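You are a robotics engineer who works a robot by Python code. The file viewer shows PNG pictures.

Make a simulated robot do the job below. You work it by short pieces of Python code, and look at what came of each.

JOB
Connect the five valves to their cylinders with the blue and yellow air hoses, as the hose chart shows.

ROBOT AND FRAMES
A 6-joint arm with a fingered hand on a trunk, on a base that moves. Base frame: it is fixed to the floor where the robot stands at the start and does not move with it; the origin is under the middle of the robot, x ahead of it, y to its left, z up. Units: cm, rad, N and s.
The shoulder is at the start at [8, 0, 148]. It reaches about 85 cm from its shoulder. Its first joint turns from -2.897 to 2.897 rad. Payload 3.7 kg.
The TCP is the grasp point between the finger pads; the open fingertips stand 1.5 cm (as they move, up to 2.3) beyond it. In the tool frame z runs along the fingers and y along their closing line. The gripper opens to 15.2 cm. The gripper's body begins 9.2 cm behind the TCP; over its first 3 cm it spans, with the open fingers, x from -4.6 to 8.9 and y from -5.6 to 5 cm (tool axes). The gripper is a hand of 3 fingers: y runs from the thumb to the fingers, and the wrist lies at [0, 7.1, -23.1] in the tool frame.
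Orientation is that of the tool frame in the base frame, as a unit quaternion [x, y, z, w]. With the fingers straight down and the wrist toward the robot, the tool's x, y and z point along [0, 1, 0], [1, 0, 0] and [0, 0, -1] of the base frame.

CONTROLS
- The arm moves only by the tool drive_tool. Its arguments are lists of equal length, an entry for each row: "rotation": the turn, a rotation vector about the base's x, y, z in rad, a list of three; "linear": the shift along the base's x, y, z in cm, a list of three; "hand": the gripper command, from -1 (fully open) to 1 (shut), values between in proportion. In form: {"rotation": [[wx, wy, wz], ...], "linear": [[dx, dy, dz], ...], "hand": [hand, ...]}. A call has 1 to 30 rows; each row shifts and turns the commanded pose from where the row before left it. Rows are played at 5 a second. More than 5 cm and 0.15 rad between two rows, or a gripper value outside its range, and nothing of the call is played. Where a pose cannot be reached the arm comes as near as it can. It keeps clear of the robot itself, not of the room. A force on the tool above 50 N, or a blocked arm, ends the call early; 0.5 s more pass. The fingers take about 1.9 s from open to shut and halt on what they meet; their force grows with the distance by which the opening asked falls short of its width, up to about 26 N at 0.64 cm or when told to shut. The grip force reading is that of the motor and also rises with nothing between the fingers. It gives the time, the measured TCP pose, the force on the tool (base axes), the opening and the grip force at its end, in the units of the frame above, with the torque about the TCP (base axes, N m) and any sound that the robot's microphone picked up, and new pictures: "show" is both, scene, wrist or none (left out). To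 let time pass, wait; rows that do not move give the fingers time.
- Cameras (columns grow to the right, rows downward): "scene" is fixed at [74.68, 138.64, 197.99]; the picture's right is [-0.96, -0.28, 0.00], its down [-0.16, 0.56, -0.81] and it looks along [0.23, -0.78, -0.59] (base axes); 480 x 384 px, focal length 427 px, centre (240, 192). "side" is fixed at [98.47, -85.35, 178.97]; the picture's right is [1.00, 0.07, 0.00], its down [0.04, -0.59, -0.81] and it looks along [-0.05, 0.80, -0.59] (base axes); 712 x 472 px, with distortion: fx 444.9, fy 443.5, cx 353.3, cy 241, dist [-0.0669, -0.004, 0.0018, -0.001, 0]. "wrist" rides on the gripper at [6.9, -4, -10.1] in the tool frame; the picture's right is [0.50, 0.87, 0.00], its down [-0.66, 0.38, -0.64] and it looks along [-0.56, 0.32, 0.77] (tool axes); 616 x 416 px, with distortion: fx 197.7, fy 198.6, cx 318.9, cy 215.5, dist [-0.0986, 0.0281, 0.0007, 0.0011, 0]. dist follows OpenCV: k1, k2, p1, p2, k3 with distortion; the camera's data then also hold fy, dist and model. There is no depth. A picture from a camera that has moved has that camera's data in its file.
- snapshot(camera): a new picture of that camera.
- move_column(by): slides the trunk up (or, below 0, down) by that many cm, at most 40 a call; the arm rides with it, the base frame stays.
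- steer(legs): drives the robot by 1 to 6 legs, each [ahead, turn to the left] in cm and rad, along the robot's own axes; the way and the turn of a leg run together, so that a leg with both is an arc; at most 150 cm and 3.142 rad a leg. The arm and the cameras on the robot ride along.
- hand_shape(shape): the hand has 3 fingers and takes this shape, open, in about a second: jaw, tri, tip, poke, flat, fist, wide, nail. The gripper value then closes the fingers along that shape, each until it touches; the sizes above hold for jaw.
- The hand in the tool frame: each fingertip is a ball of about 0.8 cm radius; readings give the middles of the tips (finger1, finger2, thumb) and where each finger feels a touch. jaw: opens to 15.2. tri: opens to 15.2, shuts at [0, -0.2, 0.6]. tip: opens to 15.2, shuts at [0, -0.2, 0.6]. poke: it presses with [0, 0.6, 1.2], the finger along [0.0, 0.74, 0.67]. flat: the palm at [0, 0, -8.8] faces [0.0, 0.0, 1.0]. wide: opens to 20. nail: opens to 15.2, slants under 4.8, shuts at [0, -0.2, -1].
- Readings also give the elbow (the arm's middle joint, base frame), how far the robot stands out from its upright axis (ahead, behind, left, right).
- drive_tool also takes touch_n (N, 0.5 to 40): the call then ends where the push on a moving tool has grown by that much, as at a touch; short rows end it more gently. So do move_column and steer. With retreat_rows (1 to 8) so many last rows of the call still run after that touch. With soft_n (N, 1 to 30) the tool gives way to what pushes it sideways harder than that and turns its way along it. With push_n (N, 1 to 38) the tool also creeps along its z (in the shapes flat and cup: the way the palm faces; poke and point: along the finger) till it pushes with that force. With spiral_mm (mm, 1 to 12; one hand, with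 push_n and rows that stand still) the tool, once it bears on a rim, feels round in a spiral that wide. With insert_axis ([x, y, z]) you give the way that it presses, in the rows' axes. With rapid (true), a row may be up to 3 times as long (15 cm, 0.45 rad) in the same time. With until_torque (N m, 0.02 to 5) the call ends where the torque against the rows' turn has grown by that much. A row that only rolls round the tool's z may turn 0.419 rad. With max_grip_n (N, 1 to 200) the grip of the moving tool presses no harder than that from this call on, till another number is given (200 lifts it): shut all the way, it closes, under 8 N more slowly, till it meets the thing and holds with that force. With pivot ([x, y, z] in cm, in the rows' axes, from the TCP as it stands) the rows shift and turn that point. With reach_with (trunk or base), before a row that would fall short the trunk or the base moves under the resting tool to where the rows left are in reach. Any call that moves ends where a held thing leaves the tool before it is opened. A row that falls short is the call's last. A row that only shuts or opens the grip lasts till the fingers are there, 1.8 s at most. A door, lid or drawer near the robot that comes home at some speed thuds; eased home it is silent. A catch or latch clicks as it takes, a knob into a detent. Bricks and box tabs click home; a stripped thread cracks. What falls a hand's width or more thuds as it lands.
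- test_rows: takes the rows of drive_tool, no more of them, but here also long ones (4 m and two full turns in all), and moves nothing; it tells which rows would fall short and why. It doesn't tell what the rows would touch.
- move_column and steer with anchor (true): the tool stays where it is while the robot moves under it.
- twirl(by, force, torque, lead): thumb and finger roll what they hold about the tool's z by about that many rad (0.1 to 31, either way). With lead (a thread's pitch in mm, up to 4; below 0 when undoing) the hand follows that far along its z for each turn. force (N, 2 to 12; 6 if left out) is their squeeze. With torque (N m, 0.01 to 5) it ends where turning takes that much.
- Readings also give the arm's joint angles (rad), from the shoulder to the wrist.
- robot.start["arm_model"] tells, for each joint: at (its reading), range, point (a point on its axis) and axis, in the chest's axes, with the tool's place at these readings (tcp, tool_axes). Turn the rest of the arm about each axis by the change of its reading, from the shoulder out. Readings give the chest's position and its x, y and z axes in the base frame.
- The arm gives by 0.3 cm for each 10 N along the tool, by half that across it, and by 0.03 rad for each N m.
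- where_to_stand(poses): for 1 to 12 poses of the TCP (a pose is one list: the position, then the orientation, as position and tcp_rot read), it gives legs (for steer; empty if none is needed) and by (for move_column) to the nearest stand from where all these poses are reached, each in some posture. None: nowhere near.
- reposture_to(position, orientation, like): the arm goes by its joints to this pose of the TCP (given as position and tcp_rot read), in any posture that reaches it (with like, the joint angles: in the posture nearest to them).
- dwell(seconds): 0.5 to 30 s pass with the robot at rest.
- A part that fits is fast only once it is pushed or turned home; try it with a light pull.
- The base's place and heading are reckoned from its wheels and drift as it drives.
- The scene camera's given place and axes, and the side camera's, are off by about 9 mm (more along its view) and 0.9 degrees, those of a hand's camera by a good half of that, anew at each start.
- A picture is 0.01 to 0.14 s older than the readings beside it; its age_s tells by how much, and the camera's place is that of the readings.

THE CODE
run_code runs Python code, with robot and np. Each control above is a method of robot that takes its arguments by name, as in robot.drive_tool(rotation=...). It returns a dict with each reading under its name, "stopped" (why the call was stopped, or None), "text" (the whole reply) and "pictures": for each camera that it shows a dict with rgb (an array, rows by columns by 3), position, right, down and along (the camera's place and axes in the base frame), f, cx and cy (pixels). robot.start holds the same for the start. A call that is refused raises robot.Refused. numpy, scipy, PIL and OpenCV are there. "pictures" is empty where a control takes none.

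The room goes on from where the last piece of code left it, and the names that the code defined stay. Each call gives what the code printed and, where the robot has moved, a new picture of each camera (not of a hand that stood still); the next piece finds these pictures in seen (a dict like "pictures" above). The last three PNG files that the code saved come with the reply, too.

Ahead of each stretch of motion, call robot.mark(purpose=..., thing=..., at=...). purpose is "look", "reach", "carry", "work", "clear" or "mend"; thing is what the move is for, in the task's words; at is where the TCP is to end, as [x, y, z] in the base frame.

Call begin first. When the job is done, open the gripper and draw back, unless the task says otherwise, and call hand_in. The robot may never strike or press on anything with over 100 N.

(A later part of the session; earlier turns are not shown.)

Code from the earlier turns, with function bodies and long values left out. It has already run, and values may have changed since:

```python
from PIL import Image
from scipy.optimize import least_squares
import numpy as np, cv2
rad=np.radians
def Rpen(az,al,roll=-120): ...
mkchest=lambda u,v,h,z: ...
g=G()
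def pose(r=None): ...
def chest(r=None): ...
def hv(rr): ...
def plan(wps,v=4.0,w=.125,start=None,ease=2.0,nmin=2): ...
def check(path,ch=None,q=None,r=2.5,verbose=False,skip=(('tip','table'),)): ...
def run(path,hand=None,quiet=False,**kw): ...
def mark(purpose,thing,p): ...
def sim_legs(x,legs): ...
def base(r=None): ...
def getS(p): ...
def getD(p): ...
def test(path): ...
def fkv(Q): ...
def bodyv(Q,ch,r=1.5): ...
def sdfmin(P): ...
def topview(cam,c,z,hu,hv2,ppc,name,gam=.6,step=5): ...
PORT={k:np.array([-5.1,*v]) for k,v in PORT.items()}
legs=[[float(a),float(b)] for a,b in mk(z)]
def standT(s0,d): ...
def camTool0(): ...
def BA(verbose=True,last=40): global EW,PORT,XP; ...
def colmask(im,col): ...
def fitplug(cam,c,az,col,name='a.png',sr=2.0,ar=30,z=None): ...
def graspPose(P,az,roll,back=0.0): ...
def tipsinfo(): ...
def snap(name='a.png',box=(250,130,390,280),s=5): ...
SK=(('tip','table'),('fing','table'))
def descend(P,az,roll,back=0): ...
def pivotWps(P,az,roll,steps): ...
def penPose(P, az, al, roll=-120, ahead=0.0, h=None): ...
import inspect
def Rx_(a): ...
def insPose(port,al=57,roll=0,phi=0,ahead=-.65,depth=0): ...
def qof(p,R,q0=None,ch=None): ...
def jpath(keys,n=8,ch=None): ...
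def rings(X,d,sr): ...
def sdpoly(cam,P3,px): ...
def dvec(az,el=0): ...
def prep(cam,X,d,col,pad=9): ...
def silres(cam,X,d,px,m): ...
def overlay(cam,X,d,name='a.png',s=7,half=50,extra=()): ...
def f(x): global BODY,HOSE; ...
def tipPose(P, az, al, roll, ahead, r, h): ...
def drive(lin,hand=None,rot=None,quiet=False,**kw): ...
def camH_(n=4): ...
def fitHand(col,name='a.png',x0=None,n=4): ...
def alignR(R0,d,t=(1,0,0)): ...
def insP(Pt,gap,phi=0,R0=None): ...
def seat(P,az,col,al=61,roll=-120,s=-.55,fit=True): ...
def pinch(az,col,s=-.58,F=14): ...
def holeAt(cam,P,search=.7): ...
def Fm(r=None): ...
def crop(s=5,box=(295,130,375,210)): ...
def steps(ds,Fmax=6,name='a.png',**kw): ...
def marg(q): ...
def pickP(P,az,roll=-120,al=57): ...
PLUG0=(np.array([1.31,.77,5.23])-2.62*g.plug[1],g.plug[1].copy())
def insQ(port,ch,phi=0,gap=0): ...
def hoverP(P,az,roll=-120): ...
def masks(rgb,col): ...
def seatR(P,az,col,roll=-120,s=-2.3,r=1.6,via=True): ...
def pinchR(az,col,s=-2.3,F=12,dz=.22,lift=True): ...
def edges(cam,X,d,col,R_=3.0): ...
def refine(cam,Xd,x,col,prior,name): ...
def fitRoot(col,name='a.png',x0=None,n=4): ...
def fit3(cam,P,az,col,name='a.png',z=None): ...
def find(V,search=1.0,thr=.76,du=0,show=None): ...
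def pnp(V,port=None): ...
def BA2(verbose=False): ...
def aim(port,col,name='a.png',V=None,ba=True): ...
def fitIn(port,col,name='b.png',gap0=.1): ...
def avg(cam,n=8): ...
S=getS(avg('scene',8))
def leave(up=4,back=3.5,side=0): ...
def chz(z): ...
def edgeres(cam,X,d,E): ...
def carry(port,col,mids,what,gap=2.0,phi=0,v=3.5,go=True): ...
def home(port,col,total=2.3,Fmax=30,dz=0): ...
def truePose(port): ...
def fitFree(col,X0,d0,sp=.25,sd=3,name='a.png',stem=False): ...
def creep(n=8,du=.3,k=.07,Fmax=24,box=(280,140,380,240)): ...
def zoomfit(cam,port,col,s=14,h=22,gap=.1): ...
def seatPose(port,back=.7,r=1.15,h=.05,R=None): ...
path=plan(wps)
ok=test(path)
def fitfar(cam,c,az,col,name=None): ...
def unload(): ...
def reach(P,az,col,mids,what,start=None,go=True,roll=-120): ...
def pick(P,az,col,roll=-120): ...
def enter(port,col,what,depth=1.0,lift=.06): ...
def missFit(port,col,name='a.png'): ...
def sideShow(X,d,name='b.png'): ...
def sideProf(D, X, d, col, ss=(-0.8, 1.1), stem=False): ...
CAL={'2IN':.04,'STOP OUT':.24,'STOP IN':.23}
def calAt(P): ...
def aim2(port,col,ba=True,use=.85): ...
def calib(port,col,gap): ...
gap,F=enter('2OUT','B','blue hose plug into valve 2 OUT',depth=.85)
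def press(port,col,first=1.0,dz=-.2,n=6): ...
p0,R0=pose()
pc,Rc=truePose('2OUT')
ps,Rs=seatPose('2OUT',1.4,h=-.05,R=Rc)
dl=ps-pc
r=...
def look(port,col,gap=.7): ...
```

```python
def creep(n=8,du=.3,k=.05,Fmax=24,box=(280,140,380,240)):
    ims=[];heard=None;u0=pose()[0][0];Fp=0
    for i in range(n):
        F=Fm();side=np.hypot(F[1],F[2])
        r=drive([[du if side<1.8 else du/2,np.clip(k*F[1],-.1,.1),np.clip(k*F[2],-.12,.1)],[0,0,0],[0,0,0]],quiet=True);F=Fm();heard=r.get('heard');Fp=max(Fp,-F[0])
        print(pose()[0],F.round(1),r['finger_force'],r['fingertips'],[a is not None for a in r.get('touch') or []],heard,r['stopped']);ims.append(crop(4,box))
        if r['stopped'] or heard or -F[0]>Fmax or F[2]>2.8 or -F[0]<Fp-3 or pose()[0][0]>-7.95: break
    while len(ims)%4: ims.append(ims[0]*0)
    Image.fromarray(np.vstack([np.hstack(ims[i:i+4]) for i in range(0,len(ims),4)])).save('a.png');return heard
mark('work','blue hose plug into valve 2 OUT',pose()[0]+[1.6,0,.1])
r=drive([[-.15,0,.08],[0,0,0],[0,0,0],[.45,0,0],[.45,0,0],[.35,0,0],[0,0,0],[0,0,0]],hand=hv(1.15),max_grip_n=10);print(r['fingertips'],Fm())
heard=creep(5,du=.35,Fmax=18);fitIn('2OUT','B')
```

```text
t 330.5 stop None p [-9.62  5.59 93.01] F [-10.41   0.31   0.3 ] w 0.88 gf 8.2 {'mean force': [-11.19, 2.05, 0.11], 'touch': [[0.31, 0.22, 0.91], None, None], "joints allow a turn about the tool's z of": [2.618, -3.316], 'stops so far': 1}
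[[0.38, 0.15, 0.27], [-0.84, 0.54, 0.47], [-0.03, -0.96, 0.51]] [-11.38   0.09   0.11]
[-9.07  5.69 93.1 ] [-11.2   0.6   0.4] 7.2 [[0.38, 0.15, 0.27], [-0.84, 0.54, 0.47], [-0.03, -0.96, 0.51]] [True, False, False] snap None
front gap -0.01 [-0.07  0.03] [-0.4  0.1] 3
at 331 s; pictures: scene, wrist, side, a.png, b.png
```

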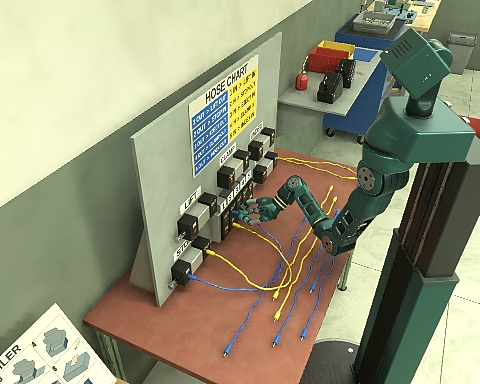

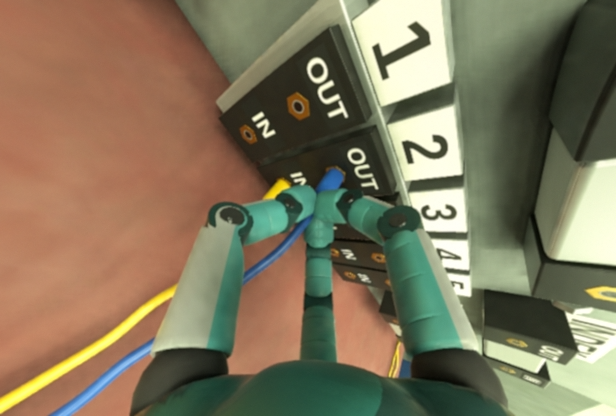

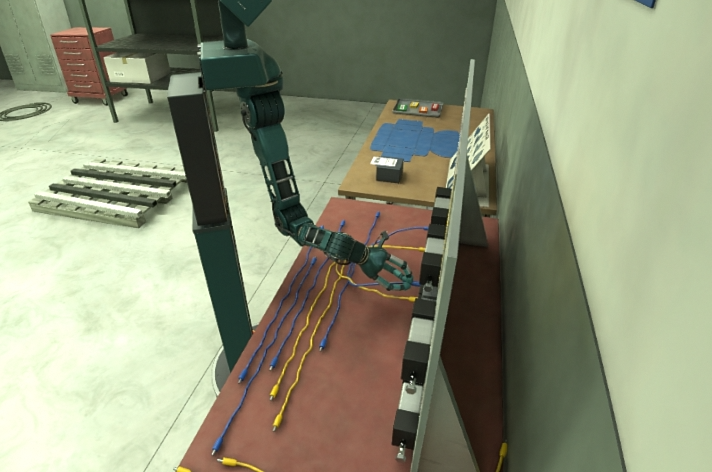

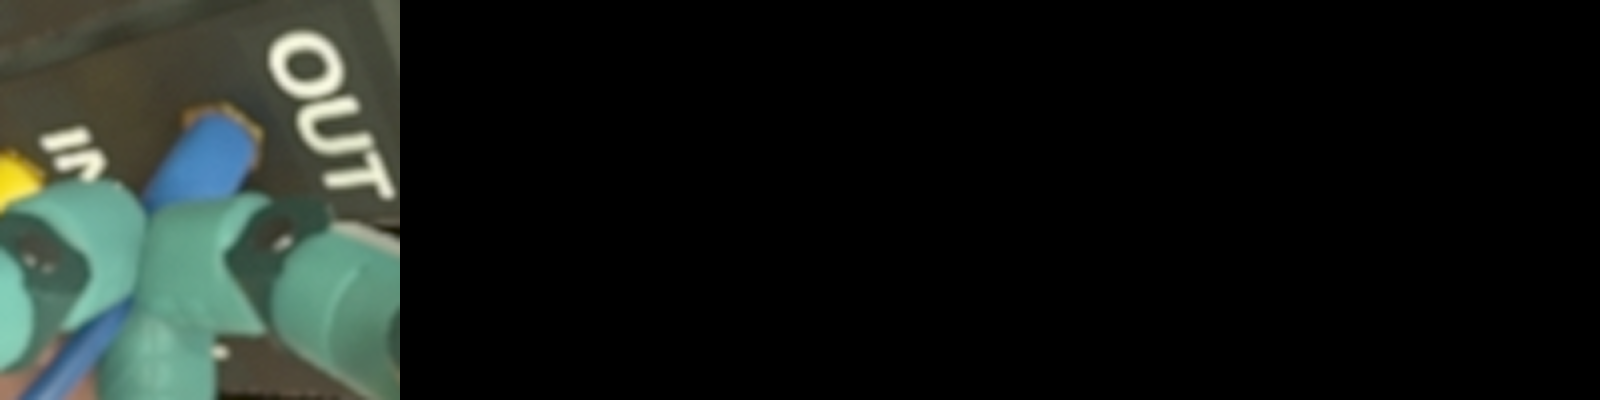

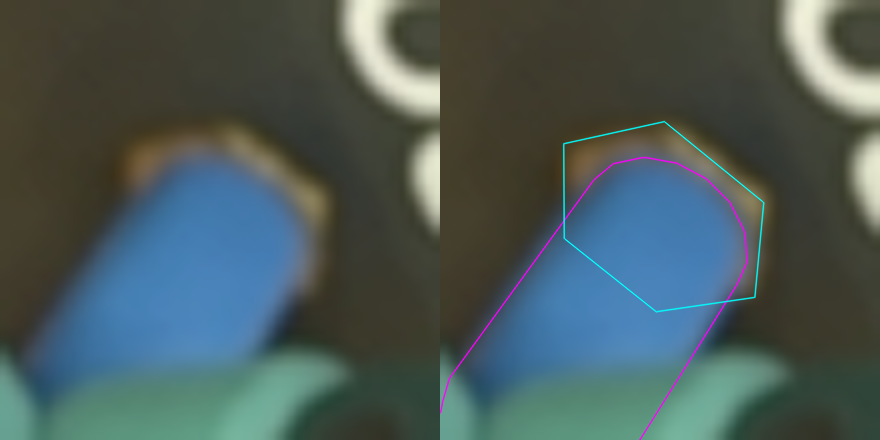

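```python
g.filled.add('2OUT');o,s=calib('2OUT','B',.05);CAL['2OUT']=o
# fast closed-form reach figures from the arm model
Qs=np.array([[0,0,0,0,0,0,0.]]);p_,R_,pts_=fkv(Qs);print(pts_[0].round(2),p_,R_.round(3))
for q in ([0,.5,0,1,0,-1,0],[0,0,0,1.5,.5,-1,.3]):
    p_,R_,pts_=fkv(np.array([q],float));print(pts_[0].round(2),p_.round(2),R_.round(3))
print(robot.start['arm_model'] if len(str(robot.start['arm_model']))<2500 else str(robot.start['arm_model'])[:2500])
```

```text
side offset in hole 0.05 (105), predicted 0.08
[[  8.    -0.01   9.83]
 [  8.    -0.01   0.01]
 [ 11.5   -0.01 -34.12]
 [  8.    -0.   -42.49]
 [  7.99  -0.01 -60.29]
 [  8.    -0.   -67.29]] [[ 17.4  -0.  -82.5]] [[[ 0.    0.77  0.64]
  [ 1.   -0.    0.  ]
  [ 0.    0.64 -0.77]]]
[[  8.    -0.01   9.83]
 [  8.    -0.01   0.01]
 [ 27.44  -0.01 -28.26]
 [ 35.54  -0.01 -32.35]
 [ 53.29  -0.01 -33.61]
 [ 56.65  -0.01 -39.75]] [[ 72.2   -0.01 -48.59]] [[[ 0.    0.36  0.93]
  [ 1.   -0.   -0.  ]
  [ 0.    0.93 -0.36]]]
[[  8.    -0.01   9.83]
 [  8.    -0.01   0.01]
 [ 11.5   -0.01 -34.12]
 [ 19.61  -0.   -38.2 ]
 [ 37.36  -0.01 -39.47]
 [ 40.77   2.82 -44.89]] [[ 55.92   4.19 -54.29]] [[[ 0.29  0.32  0.9 ]
  [ 0.76 -0.65 -0.02]
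  [ 0.58  0.69 -0.43]]]
{'at': [-0.44855, 0.67352, 0.0, 0.71122, 0.31433, -2.0101, 0.49096], 'range': [[-2.86234, 2.86234], [-1.15192, 2.16421], [0.0, 0.0], [0.03491, 2.56563], [-2.86234, 2.86234], [-2.00713, 0.95993], [-3.00197, 3.00197]], 'point': [[8.0, -0.01, 9.83], [8.0, -0.01, 0.01], [13.75, 2.76, -8.0], [29.65, 10.41, -24.48], [36.48, 13.7, -29.47], [52.24, 21.28, -32.77], [47.75, 21.3, -38.14]], 'axis': [[0.0, 0.0001, -1.0], [0.4336, -0.9011, -0.0001], [0.0, 0.0, 0.0], [0.4336, -0.9011, -0.0001], [0.8855, 0.4262, -0.1849], [0.3608, -0.8817, -0.3039], [-0.6414, 0.002, -0.7672]], 'slides': [False, False, False, False, False, False, False], 'tcp': [45.21, 21.33, -55.84], 'tool_axes': [[0.001, 1.0, 0.0017], [1.0, -0.001, 0.0019], [0.0019, 0.0017, -1.0]]}
at 331 s; pictures: none, as the robot has not moved
```

```python
R00=fkv(np.zeros((1,7)))[1][0];W0=(np.array([8,0,-60.29])-fkv(np.zeros((1,7)))[0][0])@R00
def ikc(p,R,sh,hd=0.):
    # p (...,3), R (...,3,3), shoulder sh (...,3), heading hd: joints of the q6<0 posture
    w=p+R@W0-sh;az=np.arctan2(w[...,1],w[...,0]);rho=np.hypot(w[...,0],w[...,1]);L1,L2=34.30,26.40
    c=(rho**2+w[...,2]**2-L1**2-L2**2)/(2*L1*L2);dl=np.arccos(np.clip(c,-1,1));q4=np.where(c>1,.235-(c-1),dl+.235)
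    q2=np.arctan2(rho,-w[...,2])-np.arctan2(L2*np.sin(dl),L1+L2*np.cos(dl))-.1022;th=q2+dl+.235
    ca,sa,ct,st=np.cos(az),np.sin(az),np.cos(th),np.sin(th);z=0*ca
    Rf=np.stack([np.stack([ca*ct,-sa,-ca*st],-1),np.stack([sa*ct,ca,-sa*st],-1),np.stack([st,z,ct],-1)],-2)
    M=np.swapaxes(Rf,-1,-2)@R@R00.T
    q6=-np.arccos(np.clip(M[...,2,2],-1,1));q5=-np.arctan2(M[...,1,2],M[...,0,2]);q7=-np.arctan2(M[...,2,1],-M[...,2,0])
    return np.stack([(hd-az+np.pi)%(2*np.pi)-np.pi,q2,z,q4,q5,q6,q7],-1)
c,Rc_=chest();p,R=pose();print(ikc(p,R,c+Rc_@[8,0,0],base()[2]).round(2),g.r['joint angles'])
def margv(q): return np.minimum.reduce([q[...,5]+2.0,-q[...,5]-.15,(3-abs(q[...,6]))*.7,(2.86-abs(q[...,4]))*.7,q[...,3]-.3,2.56-q[...,3]])
def insPR(port,phi=0,gap=0):
    X,d=PLUG0;R=alignR(Rx_(phi)@Rpen(0,57,-120),d);return PORT[port]-[gap,0,0]-R@(X+2.62*d),R
def pickset(P,az,roll=-120): return [pickP(P,az,roll),hoverP(P,az,roll)]
def insset(port,phi=0): return [insPR(port,phi,-1.8),insPR(port,phi,3)]
SU=np.arange(-76,-47,4.);SV=np.arange(-40,25,5.);SZ=np.arange(126,148,1.5)
SH=np.stack(np.meshgrid(SU,SV,SZ,indexing='ij'),-1)
def feas(ps): return np.minimum.reduce([margv(ikc(p,R,SH)) for p,R in ps])
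def show(name,M):
    m=M.max(2);z=SZ[M.argmax(2)];print(name,' sv:',' '.join('%7d'%v for v in SV[::-1]))
    for i,u in enumerate(SU): print('  su %4d '%u,' '.join(('%3d@%3d'%(100*m[i,j],z[i,j]) if m[i,j]>.08 else '      .') for j in range(len(SV))[::-1]))
T={'Y1L':pickset((-36.4,36.6),90),'LIFT IN':insset('LIFT IN'),'Y1R':pickset((-36,-12),-90),'1IN':insset('1IN'),'B4R':pickset((-29.3,-14.6),-90),'B4end':pickset((-13,-60),-55),'B4L':pickset((-29,0),90),'LIFT OUT':insset('LIFT OUT'),'B4R2':pickset((-25,-35),-80),'1OUT':insset('1OUT')}
FM={k:feas(v) for k,v in T.items()}
show('Y1L+LIFT IN',np.minimum(FM['Y1L'],FM['LIFT IN']));show('B4 drag',np.minimum(FM['B4R'],FM['B4end']));show('B4L+LIFT OUT',np.minimum(FM['B4L'],FM['LIFT OUT']));show('Y1R+1IN',np.minimum(FM['Y1R'],FM['1IN']))
```

```text
[ 1.19  0.23  0.    1.65  0.87 -1.74  0.23] [1.189, 0.222, 0.0, 1.66, 0.869, -1.745, 0.239]
Y1L+LIFT IN  sv:      20      15      10       5       0      -5     -10     -15     -20     -25     -30     -35     -40
  su  -76        .       .       .       .   9@135  10@132       .       .       .       .       .       .       .
  su  -72        .       .  11@142  13@141  17@139  17@136  19@133       .       .       .       .       .       .
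  su  -68        .   9@145  16@145  18@144  22@142  22@139  24@136  23@132       .       .       .       .       .
  su  -64        .   9@147  16@147  25@147  29@145  30@142  31@139  34@136  21@127       .       .       .       .
  su  -60        .       .  13@147  23@147  33@147  39@145  40@142  38@139  37@133       .       .       .       .
  su  -56        .       .  13@147  24@147  35@147  45@147  47@144  48@141  46@136  29@126       .       .       .
  su  -52        .       .  14@147  27@147  38@147  49@147  55@145  55@142  53@138  43@130       .       .       .
  su  -48        .       .  18@147  32@147  45@147  56@147  61@145  61@142  61@139  54@133       .       .       .
B4 drag  sv:      20      15      10       5       0      -5     -10     -15     -20     -25     -30     -35     -40
  su  -76        .       .       .       .       .       .       .       .   9@126       .       .       .       .
  su  -72        .       .       .       .       .       .       .  19@126  11@126       .       .       .       .
  su  -68        .       .       .       .       .       .  25@126  19@126  12@126       .       .       .       .
  su  -64        .       .       .       .       .       .  25@126  18@126  11@126  11@142  10@138       .       .
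  su  -60        .       .       .       .       .  29@126  22@126  16@126  10@126  15@145  17@141  13@136  10@129
  su  -56        .       .       .       .  11@126  25@127  17@127  10@127  10@145  23@147  20@142  20@138  15@132
  su  -52        .       .       .       .  23@127  20@127  11@127       .  16@147  24@147  25@144  24@139  20@133
  su  -48        .       .       .       .  19@129  12@127       .  13@145  21@147  27@147  31@145  29@141  25@135
B4L+LIFT OUT  sv:      20      15      10       5       0      -5     -10     -15     -20     -25     -30     -35     -40
  su  -76        .       .       .       .       .       .       .       .       .       .       .       .       .
  su  -72        .       .       .       .       .       .       .       .       .       .       .       .       .
  su  -68        .       .       .       .       .       .       .       .       .       .       .       .       .
  su  -64        .       .       .       .       .       .       .       .       .       .       .       .       .
  su  -60        .       .       .       .       .       .       .       .  14@147  12@145  14@144       .       .
  su  -56        .       .       .       .       .       .       .       .       .  13@147  22@147       .       .
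  su  -52        .       .       .       .       .       .       .       .       .  10@147  20@147  18@144       .
  su  -48        .       .  10@145       .       .       .       .       .       .   9@147  20@147  27@145  13@136
Y1R+1IN  sv:      20      15      10       5       0      -5     -10     -15     -20     -25     -30     -35     -40
  su  -76   60@127  61@126  53@126  45@126  37@126  30@126  22@126  15@126   8@126       .       .       .       .
  su  -72   66@132  59@129  51@127  45@126  37@126  29@126  22@126  15@126   8@126       .       .       .       .
  su  -68   67@135  57@132  47@130  42@127  35@126  27@126  20@126  13@126       .       .       .       .       .
  su  -64   65@136  55@135  44@132  37@129  30@127  22@127  14@127   9@126       .       .       .       .       .
  su  -60   57@136  53@136  40@133  31@130  26@127  17@127  10@127   9@145   9@144  11@141  10@136  10@132       .
  su  -56   54@138  52@138  35@135  24@130  20@127  10@127  11@147  13@145  15@144  15@141  18@139  19@135  16@129
  su  -52   50@138  47@138  30@135  15@130  10@127  14@147  18@147  19@145  20@144  22@142  21@141  21@138  19@132
  su  -48   49@141  43@138  23@133       .  20@147  22@147  24@145  23@145  20@145  21@144  23@142  25@139  18@133
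at 331 s; pictures: none, as the robot has not moved
```

```python
def relmap(name,ps,P0,dus=np.arange(-12,-72,-8.),dvs=np.arange(60,-66,-10.)):
    S=np.stack(np.meshgrid(P0[0]+dus,P0[1]+dvs,SZ,indexing='ij'),-1);M=np.minimum.reduce([margv(ikc(p,R,S)) for p,R in ps]);m=M.max(2);z=SZ[M.argmax(2)]
    print('%-10s'%name,' '.join('%7d'%v for v in dvs))
    for i,u in enumerate(dus):
        if m[i].max()>.08:print('  du %4d '%u,' '.join(('%3d@%3d'%(100*m[i,j],z[i,j]) if m[i,j]>.08 else '      .') for j in range(len(dvs))))
for a in (110,90,60,30,0,-45,-90,-110): relmap('pick %d'%a,pickset((0,0),a),(0,0),np.arange(-12,-53,-8.))
for k in ('3IN','3OUT','LIFT OUT','CLAMP IN'): relmap(k,insset(k),PORT[k],np.arange(-43,-76,-8.))
```

```text
.       .       .       .  27@147  52@147  62@144  57@136
  du  -20        .       .       .       .       .       .       .       .       .  20@147  42@147  45@141  43@133
  du  -28        .       .       .       .       .       .       .       .   8@147  23@147  30@144  30@136  28@127
  du  -36        .       .       .       .       .       .       .       .       .  11@141  14@136  15@129       .
pick 60         60      50      40      30      20      10       0     -10     -20     -30     -40     -50     -60
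  du  -12        .       .       .       .   9@144       .       .       .  22@147  73@145  70@141  77@136  84@130
  du  -20        .       .       .       .       .       .       .       .  27@147  72@147  86@142  85@138  83@132
  du  -28        .       .       .       .       .       .       .       .  27@147  58@147  78@145  80@139  74@130
  du  -36        .       .       .       .       .       .   9@147  15@147  31@147  54@147  63@142  64@136  61@126
  du  -44        .       .       .       .       .       .       .  13@144  30@144  39@141  47@136  49@130       .
  du  -52        .       .       .       .       .       .       .       .  19@136  27@133  35@129       .       .
pick 30         60      50      40      30      20      10       0     -10     -20     -30     -40     -50     -60
  du  -12        .       .       .       .       .       .       .   8@147  12@130  47@138  64@136  73@130  76@126
  du  -20        .       .       .       .       .       .       .  14@147  54@141  51@138  63@136  76@130  81@126
  du  -28        .       .       .       .       .       .   9@147  39@147  80@145  63@139  68@136  80@130  77@126
  du  -36        .       .       .       .       .  15@147  24@147  49@147  86@147  77@141  79@135  85@129  68@126
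  du  -44        .       .       .       .       .  20@144  37@147  56@147  77@145  85@139  84@133  82@127  22@126
  du  -52        .       .       .       .       .  17@138  35@142  51@142  67@141  75@136  76@130  54@126       .
pick 0          60      50      40      30      20      10       0     -10     -20     -30     -40     -50     -60
  du  -12        .       .       .   8@147       .       .       .  27@147  20@127  33@126  37@126  34@126       .
  du  -20        .       .       .  12@147       .       .       .       .  29@133  42@130  49@126  45@126  22@126
  du  -28        .       .       .  15@145  16@147  24@147  56@147  44@139  53@138  57@135  62@126  56@126       .
  du  -36        .       .   9@135  25@144  33@147  47@147  82@147  63@141  57@138  69@135  74@127  66@126       .
  du  -44        .       .       .  26@139  46@145  63@147  87@145  72@139  69@136  75@132  83@127  66@126       .
  du  -52        .       .       .  27@133  44@139  64@142  84@142  82@136  80@133  83@129  77@126       .       .
pick -45        60      50      40      30      20      10       0     -10     -20     -30     -40     -50     -60
  du  -12   19@130  34@142  35@147  25@147  11@147       .  28@147  19@147  17@147  20@144       .       .       .
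  du  -20   29@130  43@141  53@147  53@147  58@147  21@142   8@127  13@127  12@127   9@126       .       .       .
  du  -28   38@129  54@139  69@145  83@147  72@144  44@138  29@132  31@127  26@126  17@126       .       .       .
  du  -36   31@126  58@135  76@142  84@141  65@141  54@138  50@135  45@127  36@126  24@126       .       .       .
  du  -44        .  63@130  78@136  83@136  69@136  63@136  65@135  56@126  43@126  29@126       .       .       .
  du  -52        .  42@126  76@130  83@132  77@132  74@132  76@130  63@126  48@126  28@126       .       .       .
pick -90        60      50      40      30      20      10       0     -10     -20     -30     -40     -50     -60
  du  -12   85@133  78@138  65@139  48@139  13@130  22@147  27@147  30@147  29@142  13@130       .       .       .
  du  -20   83@130  75@135  62@136  53@138  29@133  15@127  13@147  25@147  28@141  17@127       .       .       .
  du  -28   83@126  81@130  68@135  63@136  41@130  27@127  12@127  17@145  19@138       .       .       .       .
  du  -36   66@126  82@127  80@130  64@130  50@126  34@126  19@126  12@142       .       .       .       .       .
  du  -44        .  72@126  77@126  63@126  48@126  34@126  19@126       .       .       .       .       .       .
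  du  -52        .       .  66@126  56@126  43@126  29@126  13@126       .       .       .       .       .       .
pick -110       60      50      40      30      20      10       0     -10     -20     -30     -40     -50     -60
  du  -12   84@127  73@133  61@136  43@136  17@129  18@147  26@147  27@147  23@141       .       .       .       .
  du  -20   83@126  80@130  65@133  43@130  28@127   8@147  22@147  35@145  22@136       .       .       .       .
  du  -28   71@126  74@126  62@126  48@126  32@126  14@126  21@147  24@141  21@130       .       .       .       .
  du  -36   19@126  64@126  54@126  42@126  29@126  15@126  10@141  12@135       .       .       .       .       .
  du  -44        .  25@126  43@126  34@126  23@126  10@126       .       .       .       .       .       .       .
  du  -52        .       .       .  15@126   8@126       .       .       .       .       .       .       .       .
3IN             60      50      40      30      20      10       0     -10     -20     -30     -40     -50     -60
  du  -43        .       .  13@132  34@142  47@147  61@147  88@144  63@138  61@135  71@132  81@126  70@126       .
  du  -51        .       .  15@126  34@138  51@142  73@145  89@142  76@138  73@133  78@129  80@126  53@126       .
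  du  -59        .       .       .  32@130  52@136  71@139  88@139  88@133  82@130  84@126  65@126       .       .
  du  -67        .       .       .       .  48@127  65@132  79@132  87@130  86@126  67@126       .       .       .
  du  -75        .       .       .       .       .   8@126  46@126  49@126  26@126       .       .       .       .
3OUT            60      50      40      30      20      10       0     -10     -20     -30     -40     -50     -60
  du  -43        .       .  17@139  27@147  29@147  45@147  77@147  63@145  60@141  71@139  81@132  76@126       .
  du  -51        .       .  14@132  36@144  46@147  61@147  87@147  76@144  72@139  77@135  86@130  77@126       .
  du  -59        .       .       .  35@136  52@142  71@145  89@145  87@139  83@136  88@130  87@126  23@126       .
  du  -67        .       .       .   9@126  47@133  65@138  78@138  88@136  87@132  85@126  41@126       .       .
  du  -75        .       .       .       .       .  51@126  65@127  72@126  59@126       .       .       .       .
LIFT OUT        60      50      40      30      20      10       0     -10     -20     -30     -40     -50     -60
  du  -43        .       .       .       .       .  16@147  28@147  26@147  37@147  58@147  81@144  76@138  55@126
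  du  -51        .       .  15@145  12@147  16@147  31@147  47@147  45@147  55@147  76@147  88@142  84@135       .
  du  -59        .       .   9@132  30@147  32@147  43@147  60@147  70@147  80@147  87@142  86@138  61@126       .
  du  -67        .       .       .  26@136  46@147  56@147  69@147  83@147  88@144  85@139  70@127       .       .
  du  -75        .       .       .       .  33@129  53@138  64@139  71@138  72@133  54@126       .       .       .
CLAMP IN        60      50      40      30      20      10       0     -10     -20     -30     -40     -50     -60
  du  -43        .       .       .       .       .   9@147  18@147  16@147  27@147  50@147  81@147  76@141  58@126
  du  -51        .       .  13@147       .  10@147  24@147  37@147  36@147  46@147  67@147  88@145  84@138       .
  du  -59        .       .   9@135  23@147  25@147  36@147  51@147  61@147  71@147  87@145  86@141  64@126       .
  du  -67        .       .       .  25@139  43@147  49@147  61@147  74@147  88@147  85@142  70@129       .       .
  du  -75        .       .       .       .  33@132  53@141  64@142  71@141  72@136  57@126       .       .       .
at 331 s; pictures: none, as the robot has not moved
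```

```python
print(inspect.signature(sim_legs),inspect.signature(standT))
p0,R0=pose();pe=np.array([-25,2,104.]);Re=Rpen(-5,40,-120)
path=plan(unload()+[(np.array([-18,4,101]),Rpen(-2,52,-120)),(pe,Re)]);check(path,r=1.7,skip=SK);ok=test(path);assert ok and g.ok
mark('clear','blue hose plug in valve 2 OUT',pe);run(path,hand=hv(1.6))
def simb(legs,b0=None):
    u,v,h=base() if b0 is None else b0;out=[]
    for a,t in legs:
        for i in range(20):
            u+=a/20*np.cos(h+t/40);v+=a/20*np.sin(h+t/40);h+=t/20
            cu=max(u+x*np.cos(h)-y*np.sin(h) for x in(-6,-19) for y in(-11.5,11.5));out.append((u,v,h,-50.4-cu,min(np.hypot(u+45.3,v-s*60.4) for s in(1,-1))))
    o=np.array(out);print('end %.1f %.1f %.0f deg; column-table %.1f; leg %.1f'%(u,v,np.degrees(h),o[:,3].min(),o[:,4].min()));return o
def armclear(o):
    q=np.array(g.r['joint angles'])[None];z=chest()[0][2];m=[]
    for u,v,h,_,_ in o[::3]:
        p,R,P,s=bodyv(q,mkchest(u,v,np.degrees(h),z),1.7);m.append((sdfmin(P)-s).min())
    print('arm clearance %.1f'%min(m))
def solve_legs(tgt,h1,a1=-5,a3=19):
    def mk(x): return [(a1,rad(x[0])-base()[2]),(x[1],0),(x[2],rad(tgt[2]-x[0]))]
    def f(x):
        u,v,h=base()
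        for a,t in mk(x):
            c=a*np.sinc(t/2/np.pi);u+=c*np.cos(h+t/2);v+=c*np.sin(h+t/2);h+=t
        return [u-tgt[0],v-tgt[1],(x[2]-a3)*.05]
    return mk(least_squares(f,[h1,30,a3]).x)
legs=solve_legs((-58.5,-27,22),-85,-6,17);print(np.round(legs,2));o=simb(legs);armclear(o)
S=getS(avg('scene',8));topview(S,[-28,15],82.6,26,50,13,'a.png')
```

```text
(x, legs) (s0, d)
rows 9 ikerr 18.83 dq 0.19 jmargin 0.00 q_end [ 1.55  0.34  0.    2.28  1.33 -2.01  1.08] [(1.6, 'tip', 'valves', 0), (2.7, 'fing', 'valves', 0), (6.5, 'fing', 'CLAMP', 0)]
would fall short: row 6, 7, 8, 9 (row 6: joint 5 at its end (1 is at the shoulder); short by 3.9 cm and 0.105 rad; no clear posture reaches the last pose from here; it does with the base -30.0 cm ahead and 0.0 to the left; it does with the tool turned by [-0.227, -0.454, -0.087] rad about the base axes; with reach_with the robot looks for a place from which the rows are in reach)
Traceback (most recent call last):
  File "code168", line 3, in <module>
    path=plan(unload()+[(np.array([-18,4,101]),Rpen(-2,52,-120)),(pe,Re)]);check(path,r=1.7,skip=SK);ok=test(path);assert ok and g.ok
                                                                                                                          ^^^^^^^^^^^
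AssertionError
at 331 s; pictures: scene, wrist, side
```

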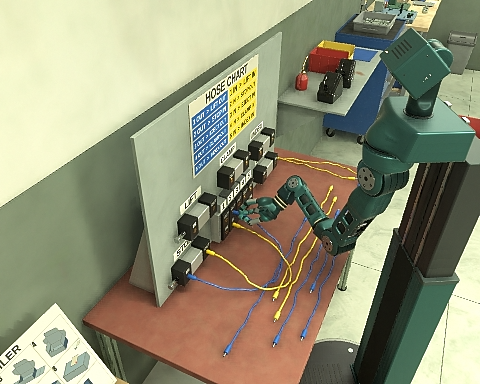

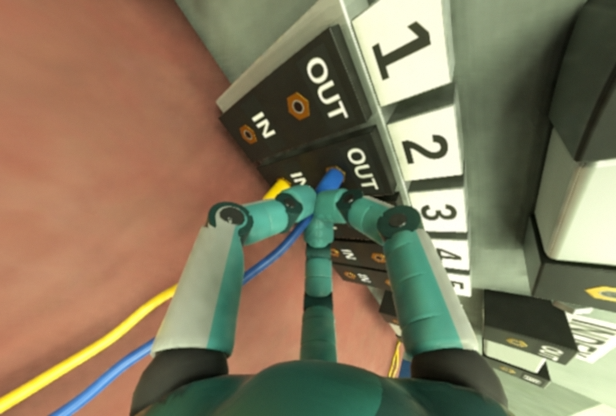

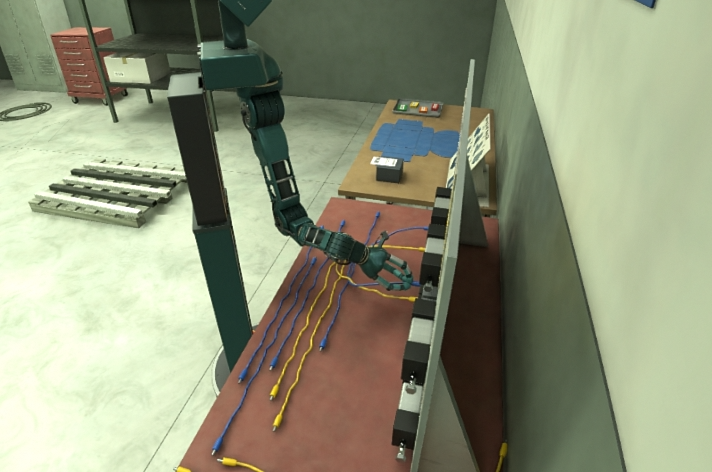

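```python
p0,R0=pose();pe=np.array([-17,12,98.]);Re=Rpen(0,42,-120)
path=plan(unload()+[(pe,Re)]);check(path,r=1.7,skip=SK);ok=test(path);assert ok and g.ok
mark('clear','blue hose plug in valve 2 OUT',pe);run(path,hand=hv(1.6))
def simb(legs,b0=None):
    u,v,h=base() if b0 is None else b0;out=[]
    for a,t in legs:
        for i in range(20):
            u+=a/20*np.cos(h+t/40);v+=a/20*np.sin(h+t/40);h+=t/20
            cu=max(u+x*np.cos(h)-y*np.sin(h) for x in(-6,-19) for y in(-11.5,11.5));out.append((u,v,h,-50.4-cu,min(np.hypot(u+45.3,v-s*60.4) for s in(1,-1))))
    o=np.array(out);print('end %.1f %.1f %.0f deg; column-table %.1f; leg %.1f'%(u,v,np.degrees(h),o[:,3].min(),o[:,4].min()));return o
def armclear(o):
    q=np.array(g.r['joint angles'])[None];z=chest()[0][2];m=[]
    for u,v,h,_,_ in o[::2]:
        p,R,P,s=bodyv(q,mkchest(u,v,np.degrees(h),z),1.7);m.append((sdfmin(P)-s).min())
    print('arm clearance %.1f'%min(m),'end TCP',p[0])
def solve_legs(tgt,h1,a1=-5,a3=19):
    def mk(x): return [(a1,rad(x[0])-base()[2]),(x[1],0),(x[2],rad(tgt[2]-x[0]))]
    def f(x):
        u,v,h=base()
        for a,t in mk(x):
            c=a*np.sinc(t/2/np.pi);u+=c*np.cos(h+t/2);v+=c*np.sin(h+t/2);h+=t
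        return [u-tgt[0],v-tgt[1],(x[2]-a3)*.05]
    return mk(least_squares(f,[h1,30,a3]).x)
legs=solve_legs((-58.5,-27,22),-85,-6,17);print(np.round(legs,2));o=simb(legs);armclear(o)
S=getS(avg('scene',8));topview(S,[-28,15],82.6,26,50,13,'a.png')
```

```text
rows 8 ikerr 6.08 dq 0.19 jmargin 0.00 q_end [ 1.07  0.17  0.    2.15  0.86 -2.01  0.84] [(1.6, 'tip', 'valves', 0), (2.7, 'fing', 'valves', 0), (6.5, 'fing', 'CLAMP', 0)]
would fall short: row 6, 7, 8 (row 6: joint 5 at its end (1 is at the shoulder); short by 0.6 cm and 0.035 rad; the last pose is in reach with the trunk moved by 10.0 cm; with reach_with the robot looks for a place from which the rows are in reach)
Traceback (most recent call last):
  File "code169", line 2, in <module>
    path=plan(unload()+[(pe,Re)]);check(path,r=1.7,skip=SK);ok=test(path);assert ok and g.ok
                                                                                 ^^^^^^^^^^^
AssertionError
at 331 s; pictures: scene, wrist, side
```

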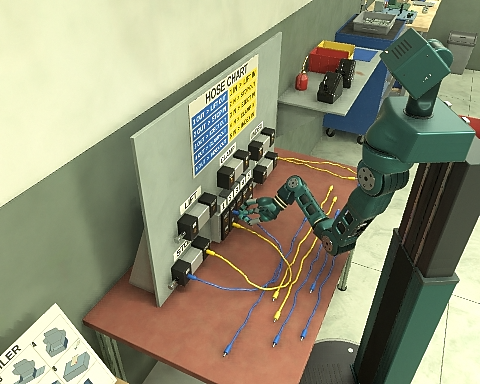

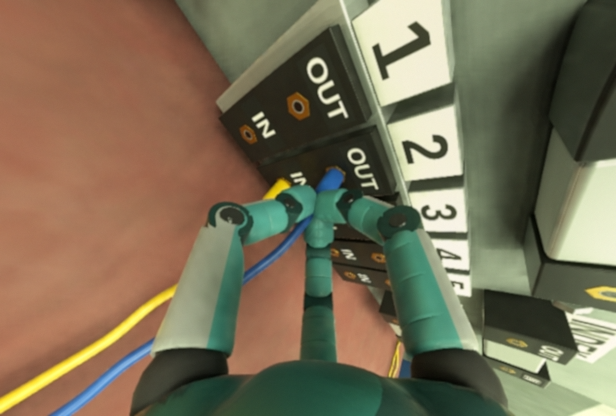

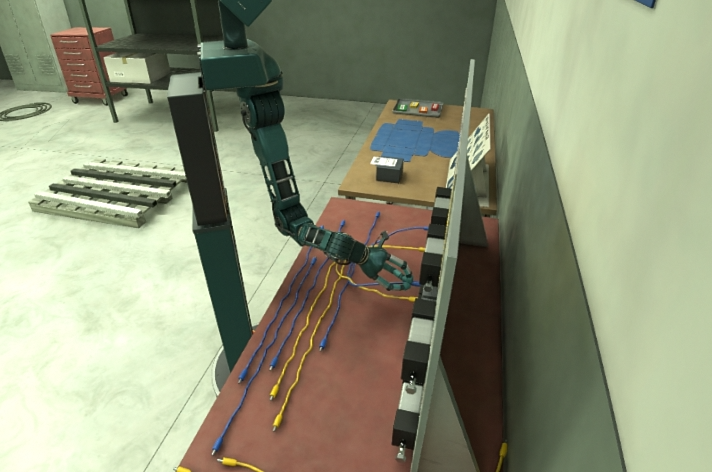

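```python
def shoulder(ch=None):
    c,Rc=ch or chest();return c+Rc@[8,0,0]
def mq(p,R,ch=None):
    q=ikc(np.array(p,float),R,shoulder(ch),base()[2]);return round(float(margv(q)),2),q.round(2)
for pe,a,al in [((-15,3,98),-25,45),((-15,8,97),-20,40),((-16,6,97),-30,42)]: print(mq(pe,Rpen(a,al,-120)))
pe=np.array([-16,6,97.]);Re=Rpen(-30,42,-120)
path=plan(unload()+[(pe,Re)]);check(path,r=1.7,skip=SK);ok=test(path)
def simb(legs,b0=None):
    u,v,h=base() if b0 is None else b0;out=[]
    for a,t in legs:
        for i in range(20):
            u+=a/20*np.cos(h+t/40);v+=a/20*np.sin(h+t/40);h+=t/20
            cu=max(u+x*np.cos(h)-y*np.sin(h) for x in(-6,-19) for y in(-11.5,11.5));out.append((u,v,h,-50.4-cu,min(np.hypot(u+45.3,v-s*60.4) for s in(1,-1))))
    o=np.array(out);print('end %.1f %.1f %.0f deg; column-table %.1f; leg %.1f'%(u,v,np.degrees(h),o[:,3].min(),o[:,4].min()));return o
def armclear(o):
    q=np.array(g.r['joint angles'])[None];z=chest()[0][2];m=[]
    for u,v,h,_,_ in o[::2]:
        p,R,P,s=bodyv(q,mkchest(u,v,np.degrees(h),z),1.7);m.append((sdfmin(P)-s).min())
    print('arm clearance %.1f'%min(m),'end TCP',p[0])
def solve_legs(tgt,h1,a1=-5,a3=19):
    def mk(x): return [(a1,rad(x[0])-base()[2]),(x[1],0),(x[2],rad(tgt[2]-x[0]))]
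    def f(x):
        u,v,h=base()
        for a,t in mk(x):
            c=a*np.sinc(t/2/np.pi);u+=c*np.cos(h+t/2);v+=c*np.sin(h+t/2);h+=t
        return [u-tgt[0],v-tgt[1],(x[2]-a3)*.05]
    return mk(least_squares(f,[h1,30,a3]).x)
if ok and g.ok:
    mark('clear','blue hose plug in valve 2 OUT',pe);run(path,hand=hv(1.6))
    legs=solve_legs((-58.5,-27,22),-85,-6,17);print(np.round(legs,2));o=simb(legs);armclear(o)
    S=getS(avg('scene',8));topview(S,[-28,15],82.6,26,50,13,'a.png')
```

```text
(0.09, array([ 1.14,  0.19,  0.  ,  2.09,  0.69, -1.91,  1.  ]))
(0.02, array([ 1.03,  0.18,  0.  ,  2.1 ,  0.7 , -1.98,  1.07]))
(0.12, array([ 1.03,  0.13,  0.  ,  2.16,  0.62, -1.88,  1.15]))
rows 13 ikerr 0.01 dq 0.18 jmargin 0.11 q_end [ 1.03  0.13  0.    2.16  0.62 -1.88  1.15] [(1.6, 'tip', 'valves', 0), (2.7, 'fing', 'valves', 0), (6.5, 'fing', 'CLAMP', 0)]
every row is in reach
t 334.3 stop None p [-15.42   5.98  96.88] F [-0.13  0.18 -0.8 ] w 1.55 gf 0.0 {"joints allow a turn about the tool's z of": [1.745, -0.175], 'stops so far': 1}
   off target [ 0.58 -0.02 -0.12] ang 0.008
[[-6.   -2.17]
 [38.7   0.  ]
 [17.    2.03]]
end -58.5 -27.0 22 deg; column-table 3.9; leg 35.9
arm clearance 6.9 end TCP [-15.97 -50.05  96.94]
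at 334 s; pictures: scene, wrist, side, a.png
```

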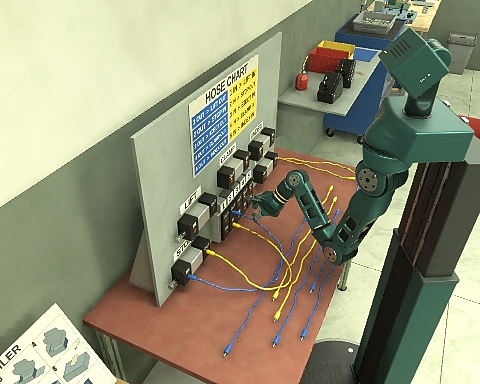

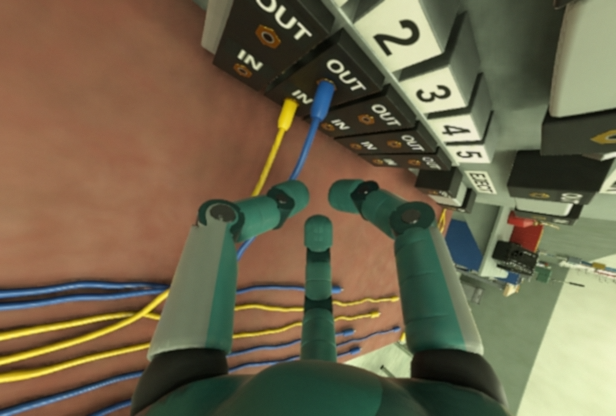

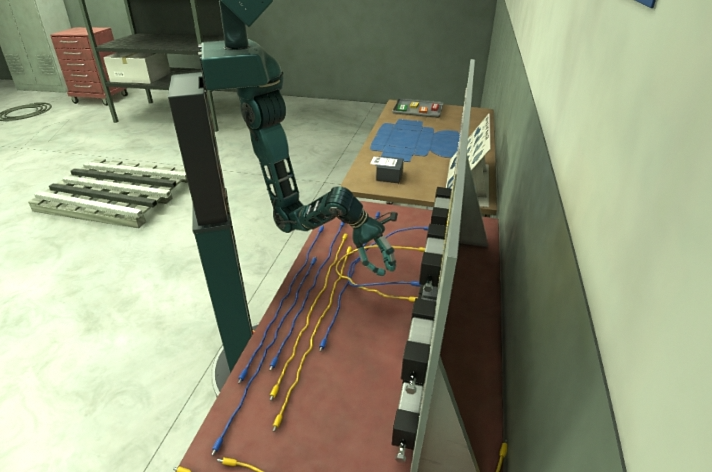

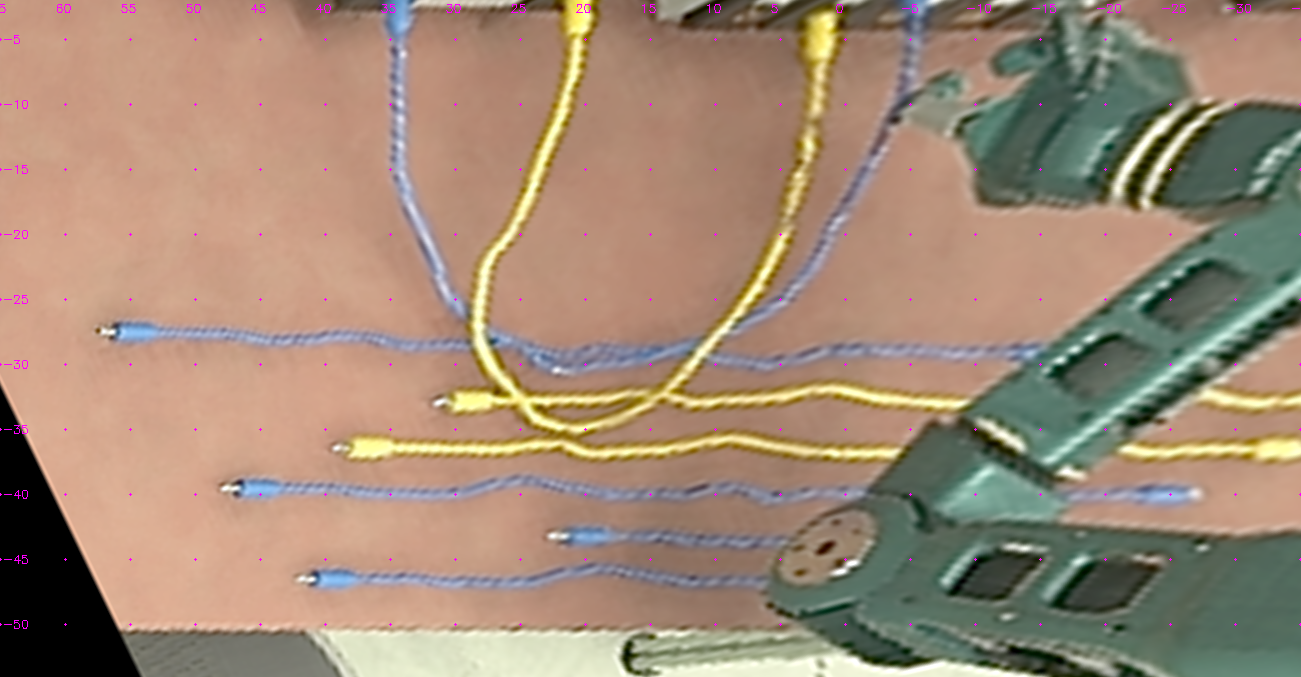

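```python
import inspect
print(legs)
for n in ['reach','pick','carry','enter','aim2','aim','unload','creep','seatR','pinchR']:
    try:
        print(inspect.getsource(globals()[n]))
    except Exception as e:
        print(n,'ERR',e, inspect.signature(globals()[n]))
```

```text
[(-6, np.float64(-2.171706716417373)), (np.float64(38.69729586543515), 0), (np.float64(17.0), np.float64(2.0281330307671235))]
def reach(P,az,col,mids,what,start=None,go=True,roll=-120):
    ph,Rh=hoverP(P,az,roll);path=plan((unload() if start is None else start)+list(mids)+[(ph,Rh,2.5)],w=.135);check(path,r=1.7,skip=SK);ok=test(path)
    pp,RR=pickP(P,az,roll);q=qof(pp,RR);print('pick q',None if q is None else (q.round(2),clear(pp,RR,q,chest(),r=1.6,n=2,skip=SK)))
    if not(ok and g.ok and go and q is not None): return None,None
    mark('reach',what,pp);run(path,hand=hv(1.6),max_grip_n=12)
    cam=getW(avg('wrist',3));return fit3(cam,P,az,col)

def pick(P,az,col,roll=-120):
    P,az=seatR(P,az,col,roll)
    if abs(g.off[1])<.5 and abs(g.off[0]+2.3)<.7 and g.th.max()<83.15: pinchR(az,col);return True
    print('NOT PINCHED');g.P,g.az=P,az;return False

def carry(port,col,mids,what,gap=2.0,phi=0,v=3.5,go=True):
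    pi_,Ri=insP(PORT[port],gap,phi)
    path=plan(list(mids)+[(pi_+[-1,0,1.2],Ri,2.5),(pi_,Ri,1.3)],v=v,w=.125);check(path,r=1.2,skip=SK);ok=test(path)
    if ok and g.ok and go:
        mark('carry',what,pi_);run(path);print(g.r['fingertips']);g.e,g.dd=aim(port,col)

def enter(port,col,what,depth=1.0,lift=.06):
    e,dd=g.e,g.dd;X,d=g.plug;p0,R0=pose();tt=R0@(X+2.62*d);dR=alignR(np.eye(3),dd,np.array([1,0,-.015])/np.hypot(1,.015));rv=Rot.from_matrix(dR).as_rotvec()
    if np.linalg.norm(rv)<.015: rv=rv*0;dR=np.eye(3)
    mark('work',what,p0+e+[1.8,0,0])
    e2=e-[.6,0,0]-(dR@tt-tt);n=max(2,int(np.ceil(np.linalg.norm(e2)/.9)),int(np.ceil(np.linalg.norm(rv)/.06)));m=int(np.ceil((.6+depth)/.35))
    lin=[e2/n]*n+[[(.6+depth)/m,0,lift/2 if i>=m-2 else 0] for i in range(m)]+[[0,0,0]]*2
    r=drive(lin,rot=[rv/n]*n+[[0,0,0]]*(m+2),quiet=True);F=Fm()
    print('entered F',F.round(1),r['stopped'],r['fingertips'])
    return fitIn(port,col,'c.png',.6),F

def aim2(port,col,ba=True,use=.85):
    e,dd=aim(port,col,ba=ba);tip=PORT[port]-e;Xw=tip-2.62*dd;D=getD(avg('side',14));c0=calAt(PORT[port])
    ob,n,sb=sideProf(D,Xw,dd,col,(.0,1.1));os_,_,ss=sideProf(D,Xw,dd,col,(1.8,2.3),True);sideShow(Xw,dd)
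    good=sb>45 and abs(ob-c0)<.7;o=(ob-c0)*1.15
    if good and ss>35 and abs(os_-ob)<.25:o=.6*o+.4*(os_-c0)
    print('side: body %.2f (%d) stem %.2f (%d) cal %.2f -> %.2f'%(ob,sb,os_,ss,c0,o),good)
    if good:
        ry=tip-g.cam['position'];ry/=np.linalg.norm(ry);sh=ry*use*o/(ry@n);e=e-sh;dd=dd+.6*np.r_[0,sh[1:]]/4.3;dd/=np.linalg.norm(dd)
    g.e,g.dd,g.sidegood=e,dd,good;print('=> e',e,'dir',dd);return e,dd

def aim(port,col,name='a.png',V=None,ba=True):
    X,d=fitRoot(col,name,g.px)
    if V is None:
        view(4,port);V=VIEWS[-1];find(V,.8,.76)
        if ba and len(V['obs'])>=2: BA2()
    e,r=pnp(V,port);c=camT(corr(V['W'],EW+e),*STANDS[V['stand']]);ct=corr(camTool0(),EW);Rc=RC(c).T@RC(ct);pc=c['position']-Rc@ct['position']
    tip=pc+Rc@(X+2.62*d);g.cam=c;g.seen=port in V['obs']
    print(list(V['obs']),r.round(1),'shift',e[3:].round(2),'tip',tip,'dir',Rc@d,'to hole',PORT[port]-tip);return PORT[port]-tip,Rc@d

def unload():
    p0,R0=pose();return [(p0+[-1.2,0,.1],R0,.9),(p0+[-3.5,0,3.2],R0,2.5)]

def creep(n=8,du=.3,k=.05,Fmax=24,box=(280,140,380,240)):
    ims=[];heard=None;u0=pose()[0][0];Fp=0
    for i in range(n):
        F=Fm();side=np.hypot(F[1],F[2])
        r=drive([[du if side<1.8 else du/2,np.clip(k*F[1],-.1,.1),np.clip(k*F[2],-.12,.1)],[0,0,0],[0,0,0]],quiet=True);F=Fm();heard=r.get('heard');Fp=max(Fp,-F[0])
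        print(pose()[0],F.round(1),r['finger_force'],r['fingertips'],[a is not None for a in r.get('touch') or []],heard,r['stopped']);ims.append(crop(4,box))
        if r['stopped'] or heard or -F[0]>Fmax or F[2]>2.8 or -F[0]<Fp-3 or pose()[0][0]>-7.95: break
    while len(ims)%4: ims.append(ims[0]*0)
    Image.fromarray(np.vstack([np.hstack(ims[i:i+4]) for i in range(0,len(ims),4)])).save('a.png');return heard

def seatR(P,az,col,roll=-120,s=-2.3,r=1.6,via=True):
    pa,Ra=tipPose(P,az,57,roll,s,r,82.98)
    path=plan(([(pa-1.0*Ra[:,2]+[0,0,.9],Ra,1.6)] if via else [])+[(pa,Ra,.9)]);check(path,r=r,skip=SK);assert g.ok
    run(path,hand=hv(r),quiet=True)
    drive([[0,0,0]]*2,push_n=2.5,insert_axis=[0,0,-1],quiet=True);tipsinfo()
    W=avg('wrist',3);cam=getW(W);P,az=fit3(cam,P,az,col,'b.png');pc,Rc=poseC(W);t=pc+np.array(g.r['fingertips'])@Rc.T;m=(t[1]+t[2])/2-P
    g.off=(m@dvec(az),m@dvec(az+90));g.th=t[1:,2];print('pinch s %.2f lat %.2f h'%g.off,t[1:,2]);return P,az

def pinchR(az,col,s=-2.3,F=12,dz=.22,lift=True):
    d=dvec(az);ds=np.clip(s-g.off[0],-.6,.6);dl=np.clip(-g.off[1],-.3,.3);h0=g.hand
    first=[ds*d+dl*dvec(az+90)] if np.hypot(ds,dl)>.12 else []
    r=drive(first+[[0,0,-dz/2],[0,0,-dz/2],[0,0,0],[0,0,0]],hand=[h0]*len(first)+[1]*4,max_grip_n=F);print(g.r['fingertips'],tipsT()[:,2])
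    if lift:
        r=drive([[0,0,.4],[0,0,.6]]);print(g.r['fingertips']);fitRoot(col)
at 334 s; pictures: none, as the robot has not moved
```

```python
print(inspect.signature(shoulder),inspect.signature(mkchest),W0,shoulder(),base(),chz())
def shOf(u,v,h,z): 
    return shoulder(mkchest(u,v,h,z))
print(shOf(-58.5,-27,22,135.3))
g.plug0=g.plug;print(g.plug)
jobs={'Y1L':pickP([-36.4,36.6],90),'Y1R':pickP([-36.6,-32.6],-90),'B4R':pickP([-29.3,-14.6],-90),'Y2R':pickP([-32.8,-40.3],-90),'B2R':pickP([-43.7,-49.5],-90),'B3R':pickP([-40.1,-24.3],-90),'B1R':pickP([-46.4,-30],-90),'B1L':pickP([-46.4,39.4],90),'B2L':pickP([-43.3,20],90),'B3L':pickP([-39.5,45.2],90)}
for k in PORT:
    if k not in g.filled: jobs[k]=insP(PORT[k],0)
def tab(u,v,h,zs=(128,135,141,147),keys=None):
    for k in keys or jobs:
        p,R=jobs[k];print('%-10s'%k,[round(float(margv(ikc(p,R,shOf(u,v,h,z),np.radians(h)))),2) for z in zs])
tab(-58.5,-27,22)
```

```text
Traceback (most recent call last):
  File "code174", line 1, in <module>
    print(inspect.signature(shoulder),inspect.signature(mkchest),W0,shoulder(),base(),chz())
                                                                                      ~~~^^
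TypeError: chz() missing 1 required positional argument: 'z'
at 334 s; pictures: none, as the robot has not moved
```

```python
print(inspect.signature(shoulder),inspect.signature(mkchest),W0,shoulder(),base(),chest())
def shOf(u,v,h,z): 
    return shoulder(mkchest(u,v,h,z))
print(shOf(-58.5,-27,22,135.3))
g.plug0=g.plug;print(g.plug)
jobs={'Y1L':pickP([-36.4,36.6],90),'Y1R':pickP([-36.6,-32.6],-90),'B4R':pickP([-29.3,-14.6],-90),'Y2R':pickP([-32.8,-40.3],-90),'B2R':pickP([-43.7,-49.5],-90),'B3R':pickP([-40.1,-24.3],-90),'B1R':pickP([-46.4,-30],-90),'B1L':pickP([-46.4,39.4],90),'B2L':pickP([-43.3,20],90),'B3L':pickP([-39.5,45.2],90)}
for k in PORT:
    if k not in g.filled: jobs[k]=insP(PORT[k],0)
def tab(u,v,h,zs=(128,135,141,147),keys=None):
    for k in keys or jobs:
        p,R=jobs[k];print('%-10s'%k,[round(float(margv(ikc(p,R,shOf(u,v,h,z),np.radians(h)))),2) for z in zs])
tab(-58.5,-27,22)
```

```text
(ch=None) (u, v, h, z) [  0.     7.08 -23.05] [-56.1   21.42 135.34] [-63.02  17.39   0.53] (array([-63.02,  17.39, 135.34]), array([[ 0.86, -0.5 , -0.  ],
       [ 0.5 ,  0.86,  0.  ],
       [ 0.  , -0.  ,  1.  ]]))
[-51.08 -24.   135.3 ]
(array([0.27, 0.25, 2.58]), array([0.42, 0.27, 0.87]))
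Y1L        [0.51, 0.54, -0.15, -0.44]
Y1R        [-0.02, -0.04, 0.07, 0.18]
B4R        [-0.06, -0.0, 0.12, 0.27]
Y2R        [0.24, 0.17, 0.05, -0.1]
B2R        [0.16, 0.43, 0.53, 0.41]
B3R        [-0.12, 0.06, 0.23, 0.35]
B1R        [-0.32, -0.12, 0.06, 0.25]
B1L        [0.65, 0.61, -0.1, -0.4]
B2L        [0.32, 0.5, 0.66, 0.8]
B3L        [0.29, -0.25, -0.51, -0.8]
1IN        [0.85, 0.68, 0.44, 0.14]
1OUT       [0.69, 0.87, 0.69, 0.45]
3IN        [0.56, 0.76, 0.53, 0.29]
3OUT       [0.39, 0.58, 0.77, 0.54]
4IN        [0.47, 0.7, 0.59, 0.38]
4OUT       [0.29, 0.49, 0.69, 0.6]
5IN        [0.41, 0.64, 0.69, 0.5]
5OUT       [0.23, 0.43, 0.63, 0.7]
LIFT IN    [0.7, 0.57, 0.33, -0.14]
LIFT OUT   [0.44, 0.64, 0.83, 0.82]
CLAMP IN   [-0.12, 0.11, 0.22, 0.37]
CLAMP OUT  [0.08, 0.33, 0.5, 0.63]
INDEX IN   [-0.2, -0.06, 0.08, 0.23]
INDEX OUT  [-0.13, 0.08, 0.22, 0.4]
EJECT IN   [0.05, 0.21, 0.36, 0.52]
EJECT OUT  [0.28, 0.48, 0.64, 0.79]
at 334 s; pictures: none, as the robot has not moved
```

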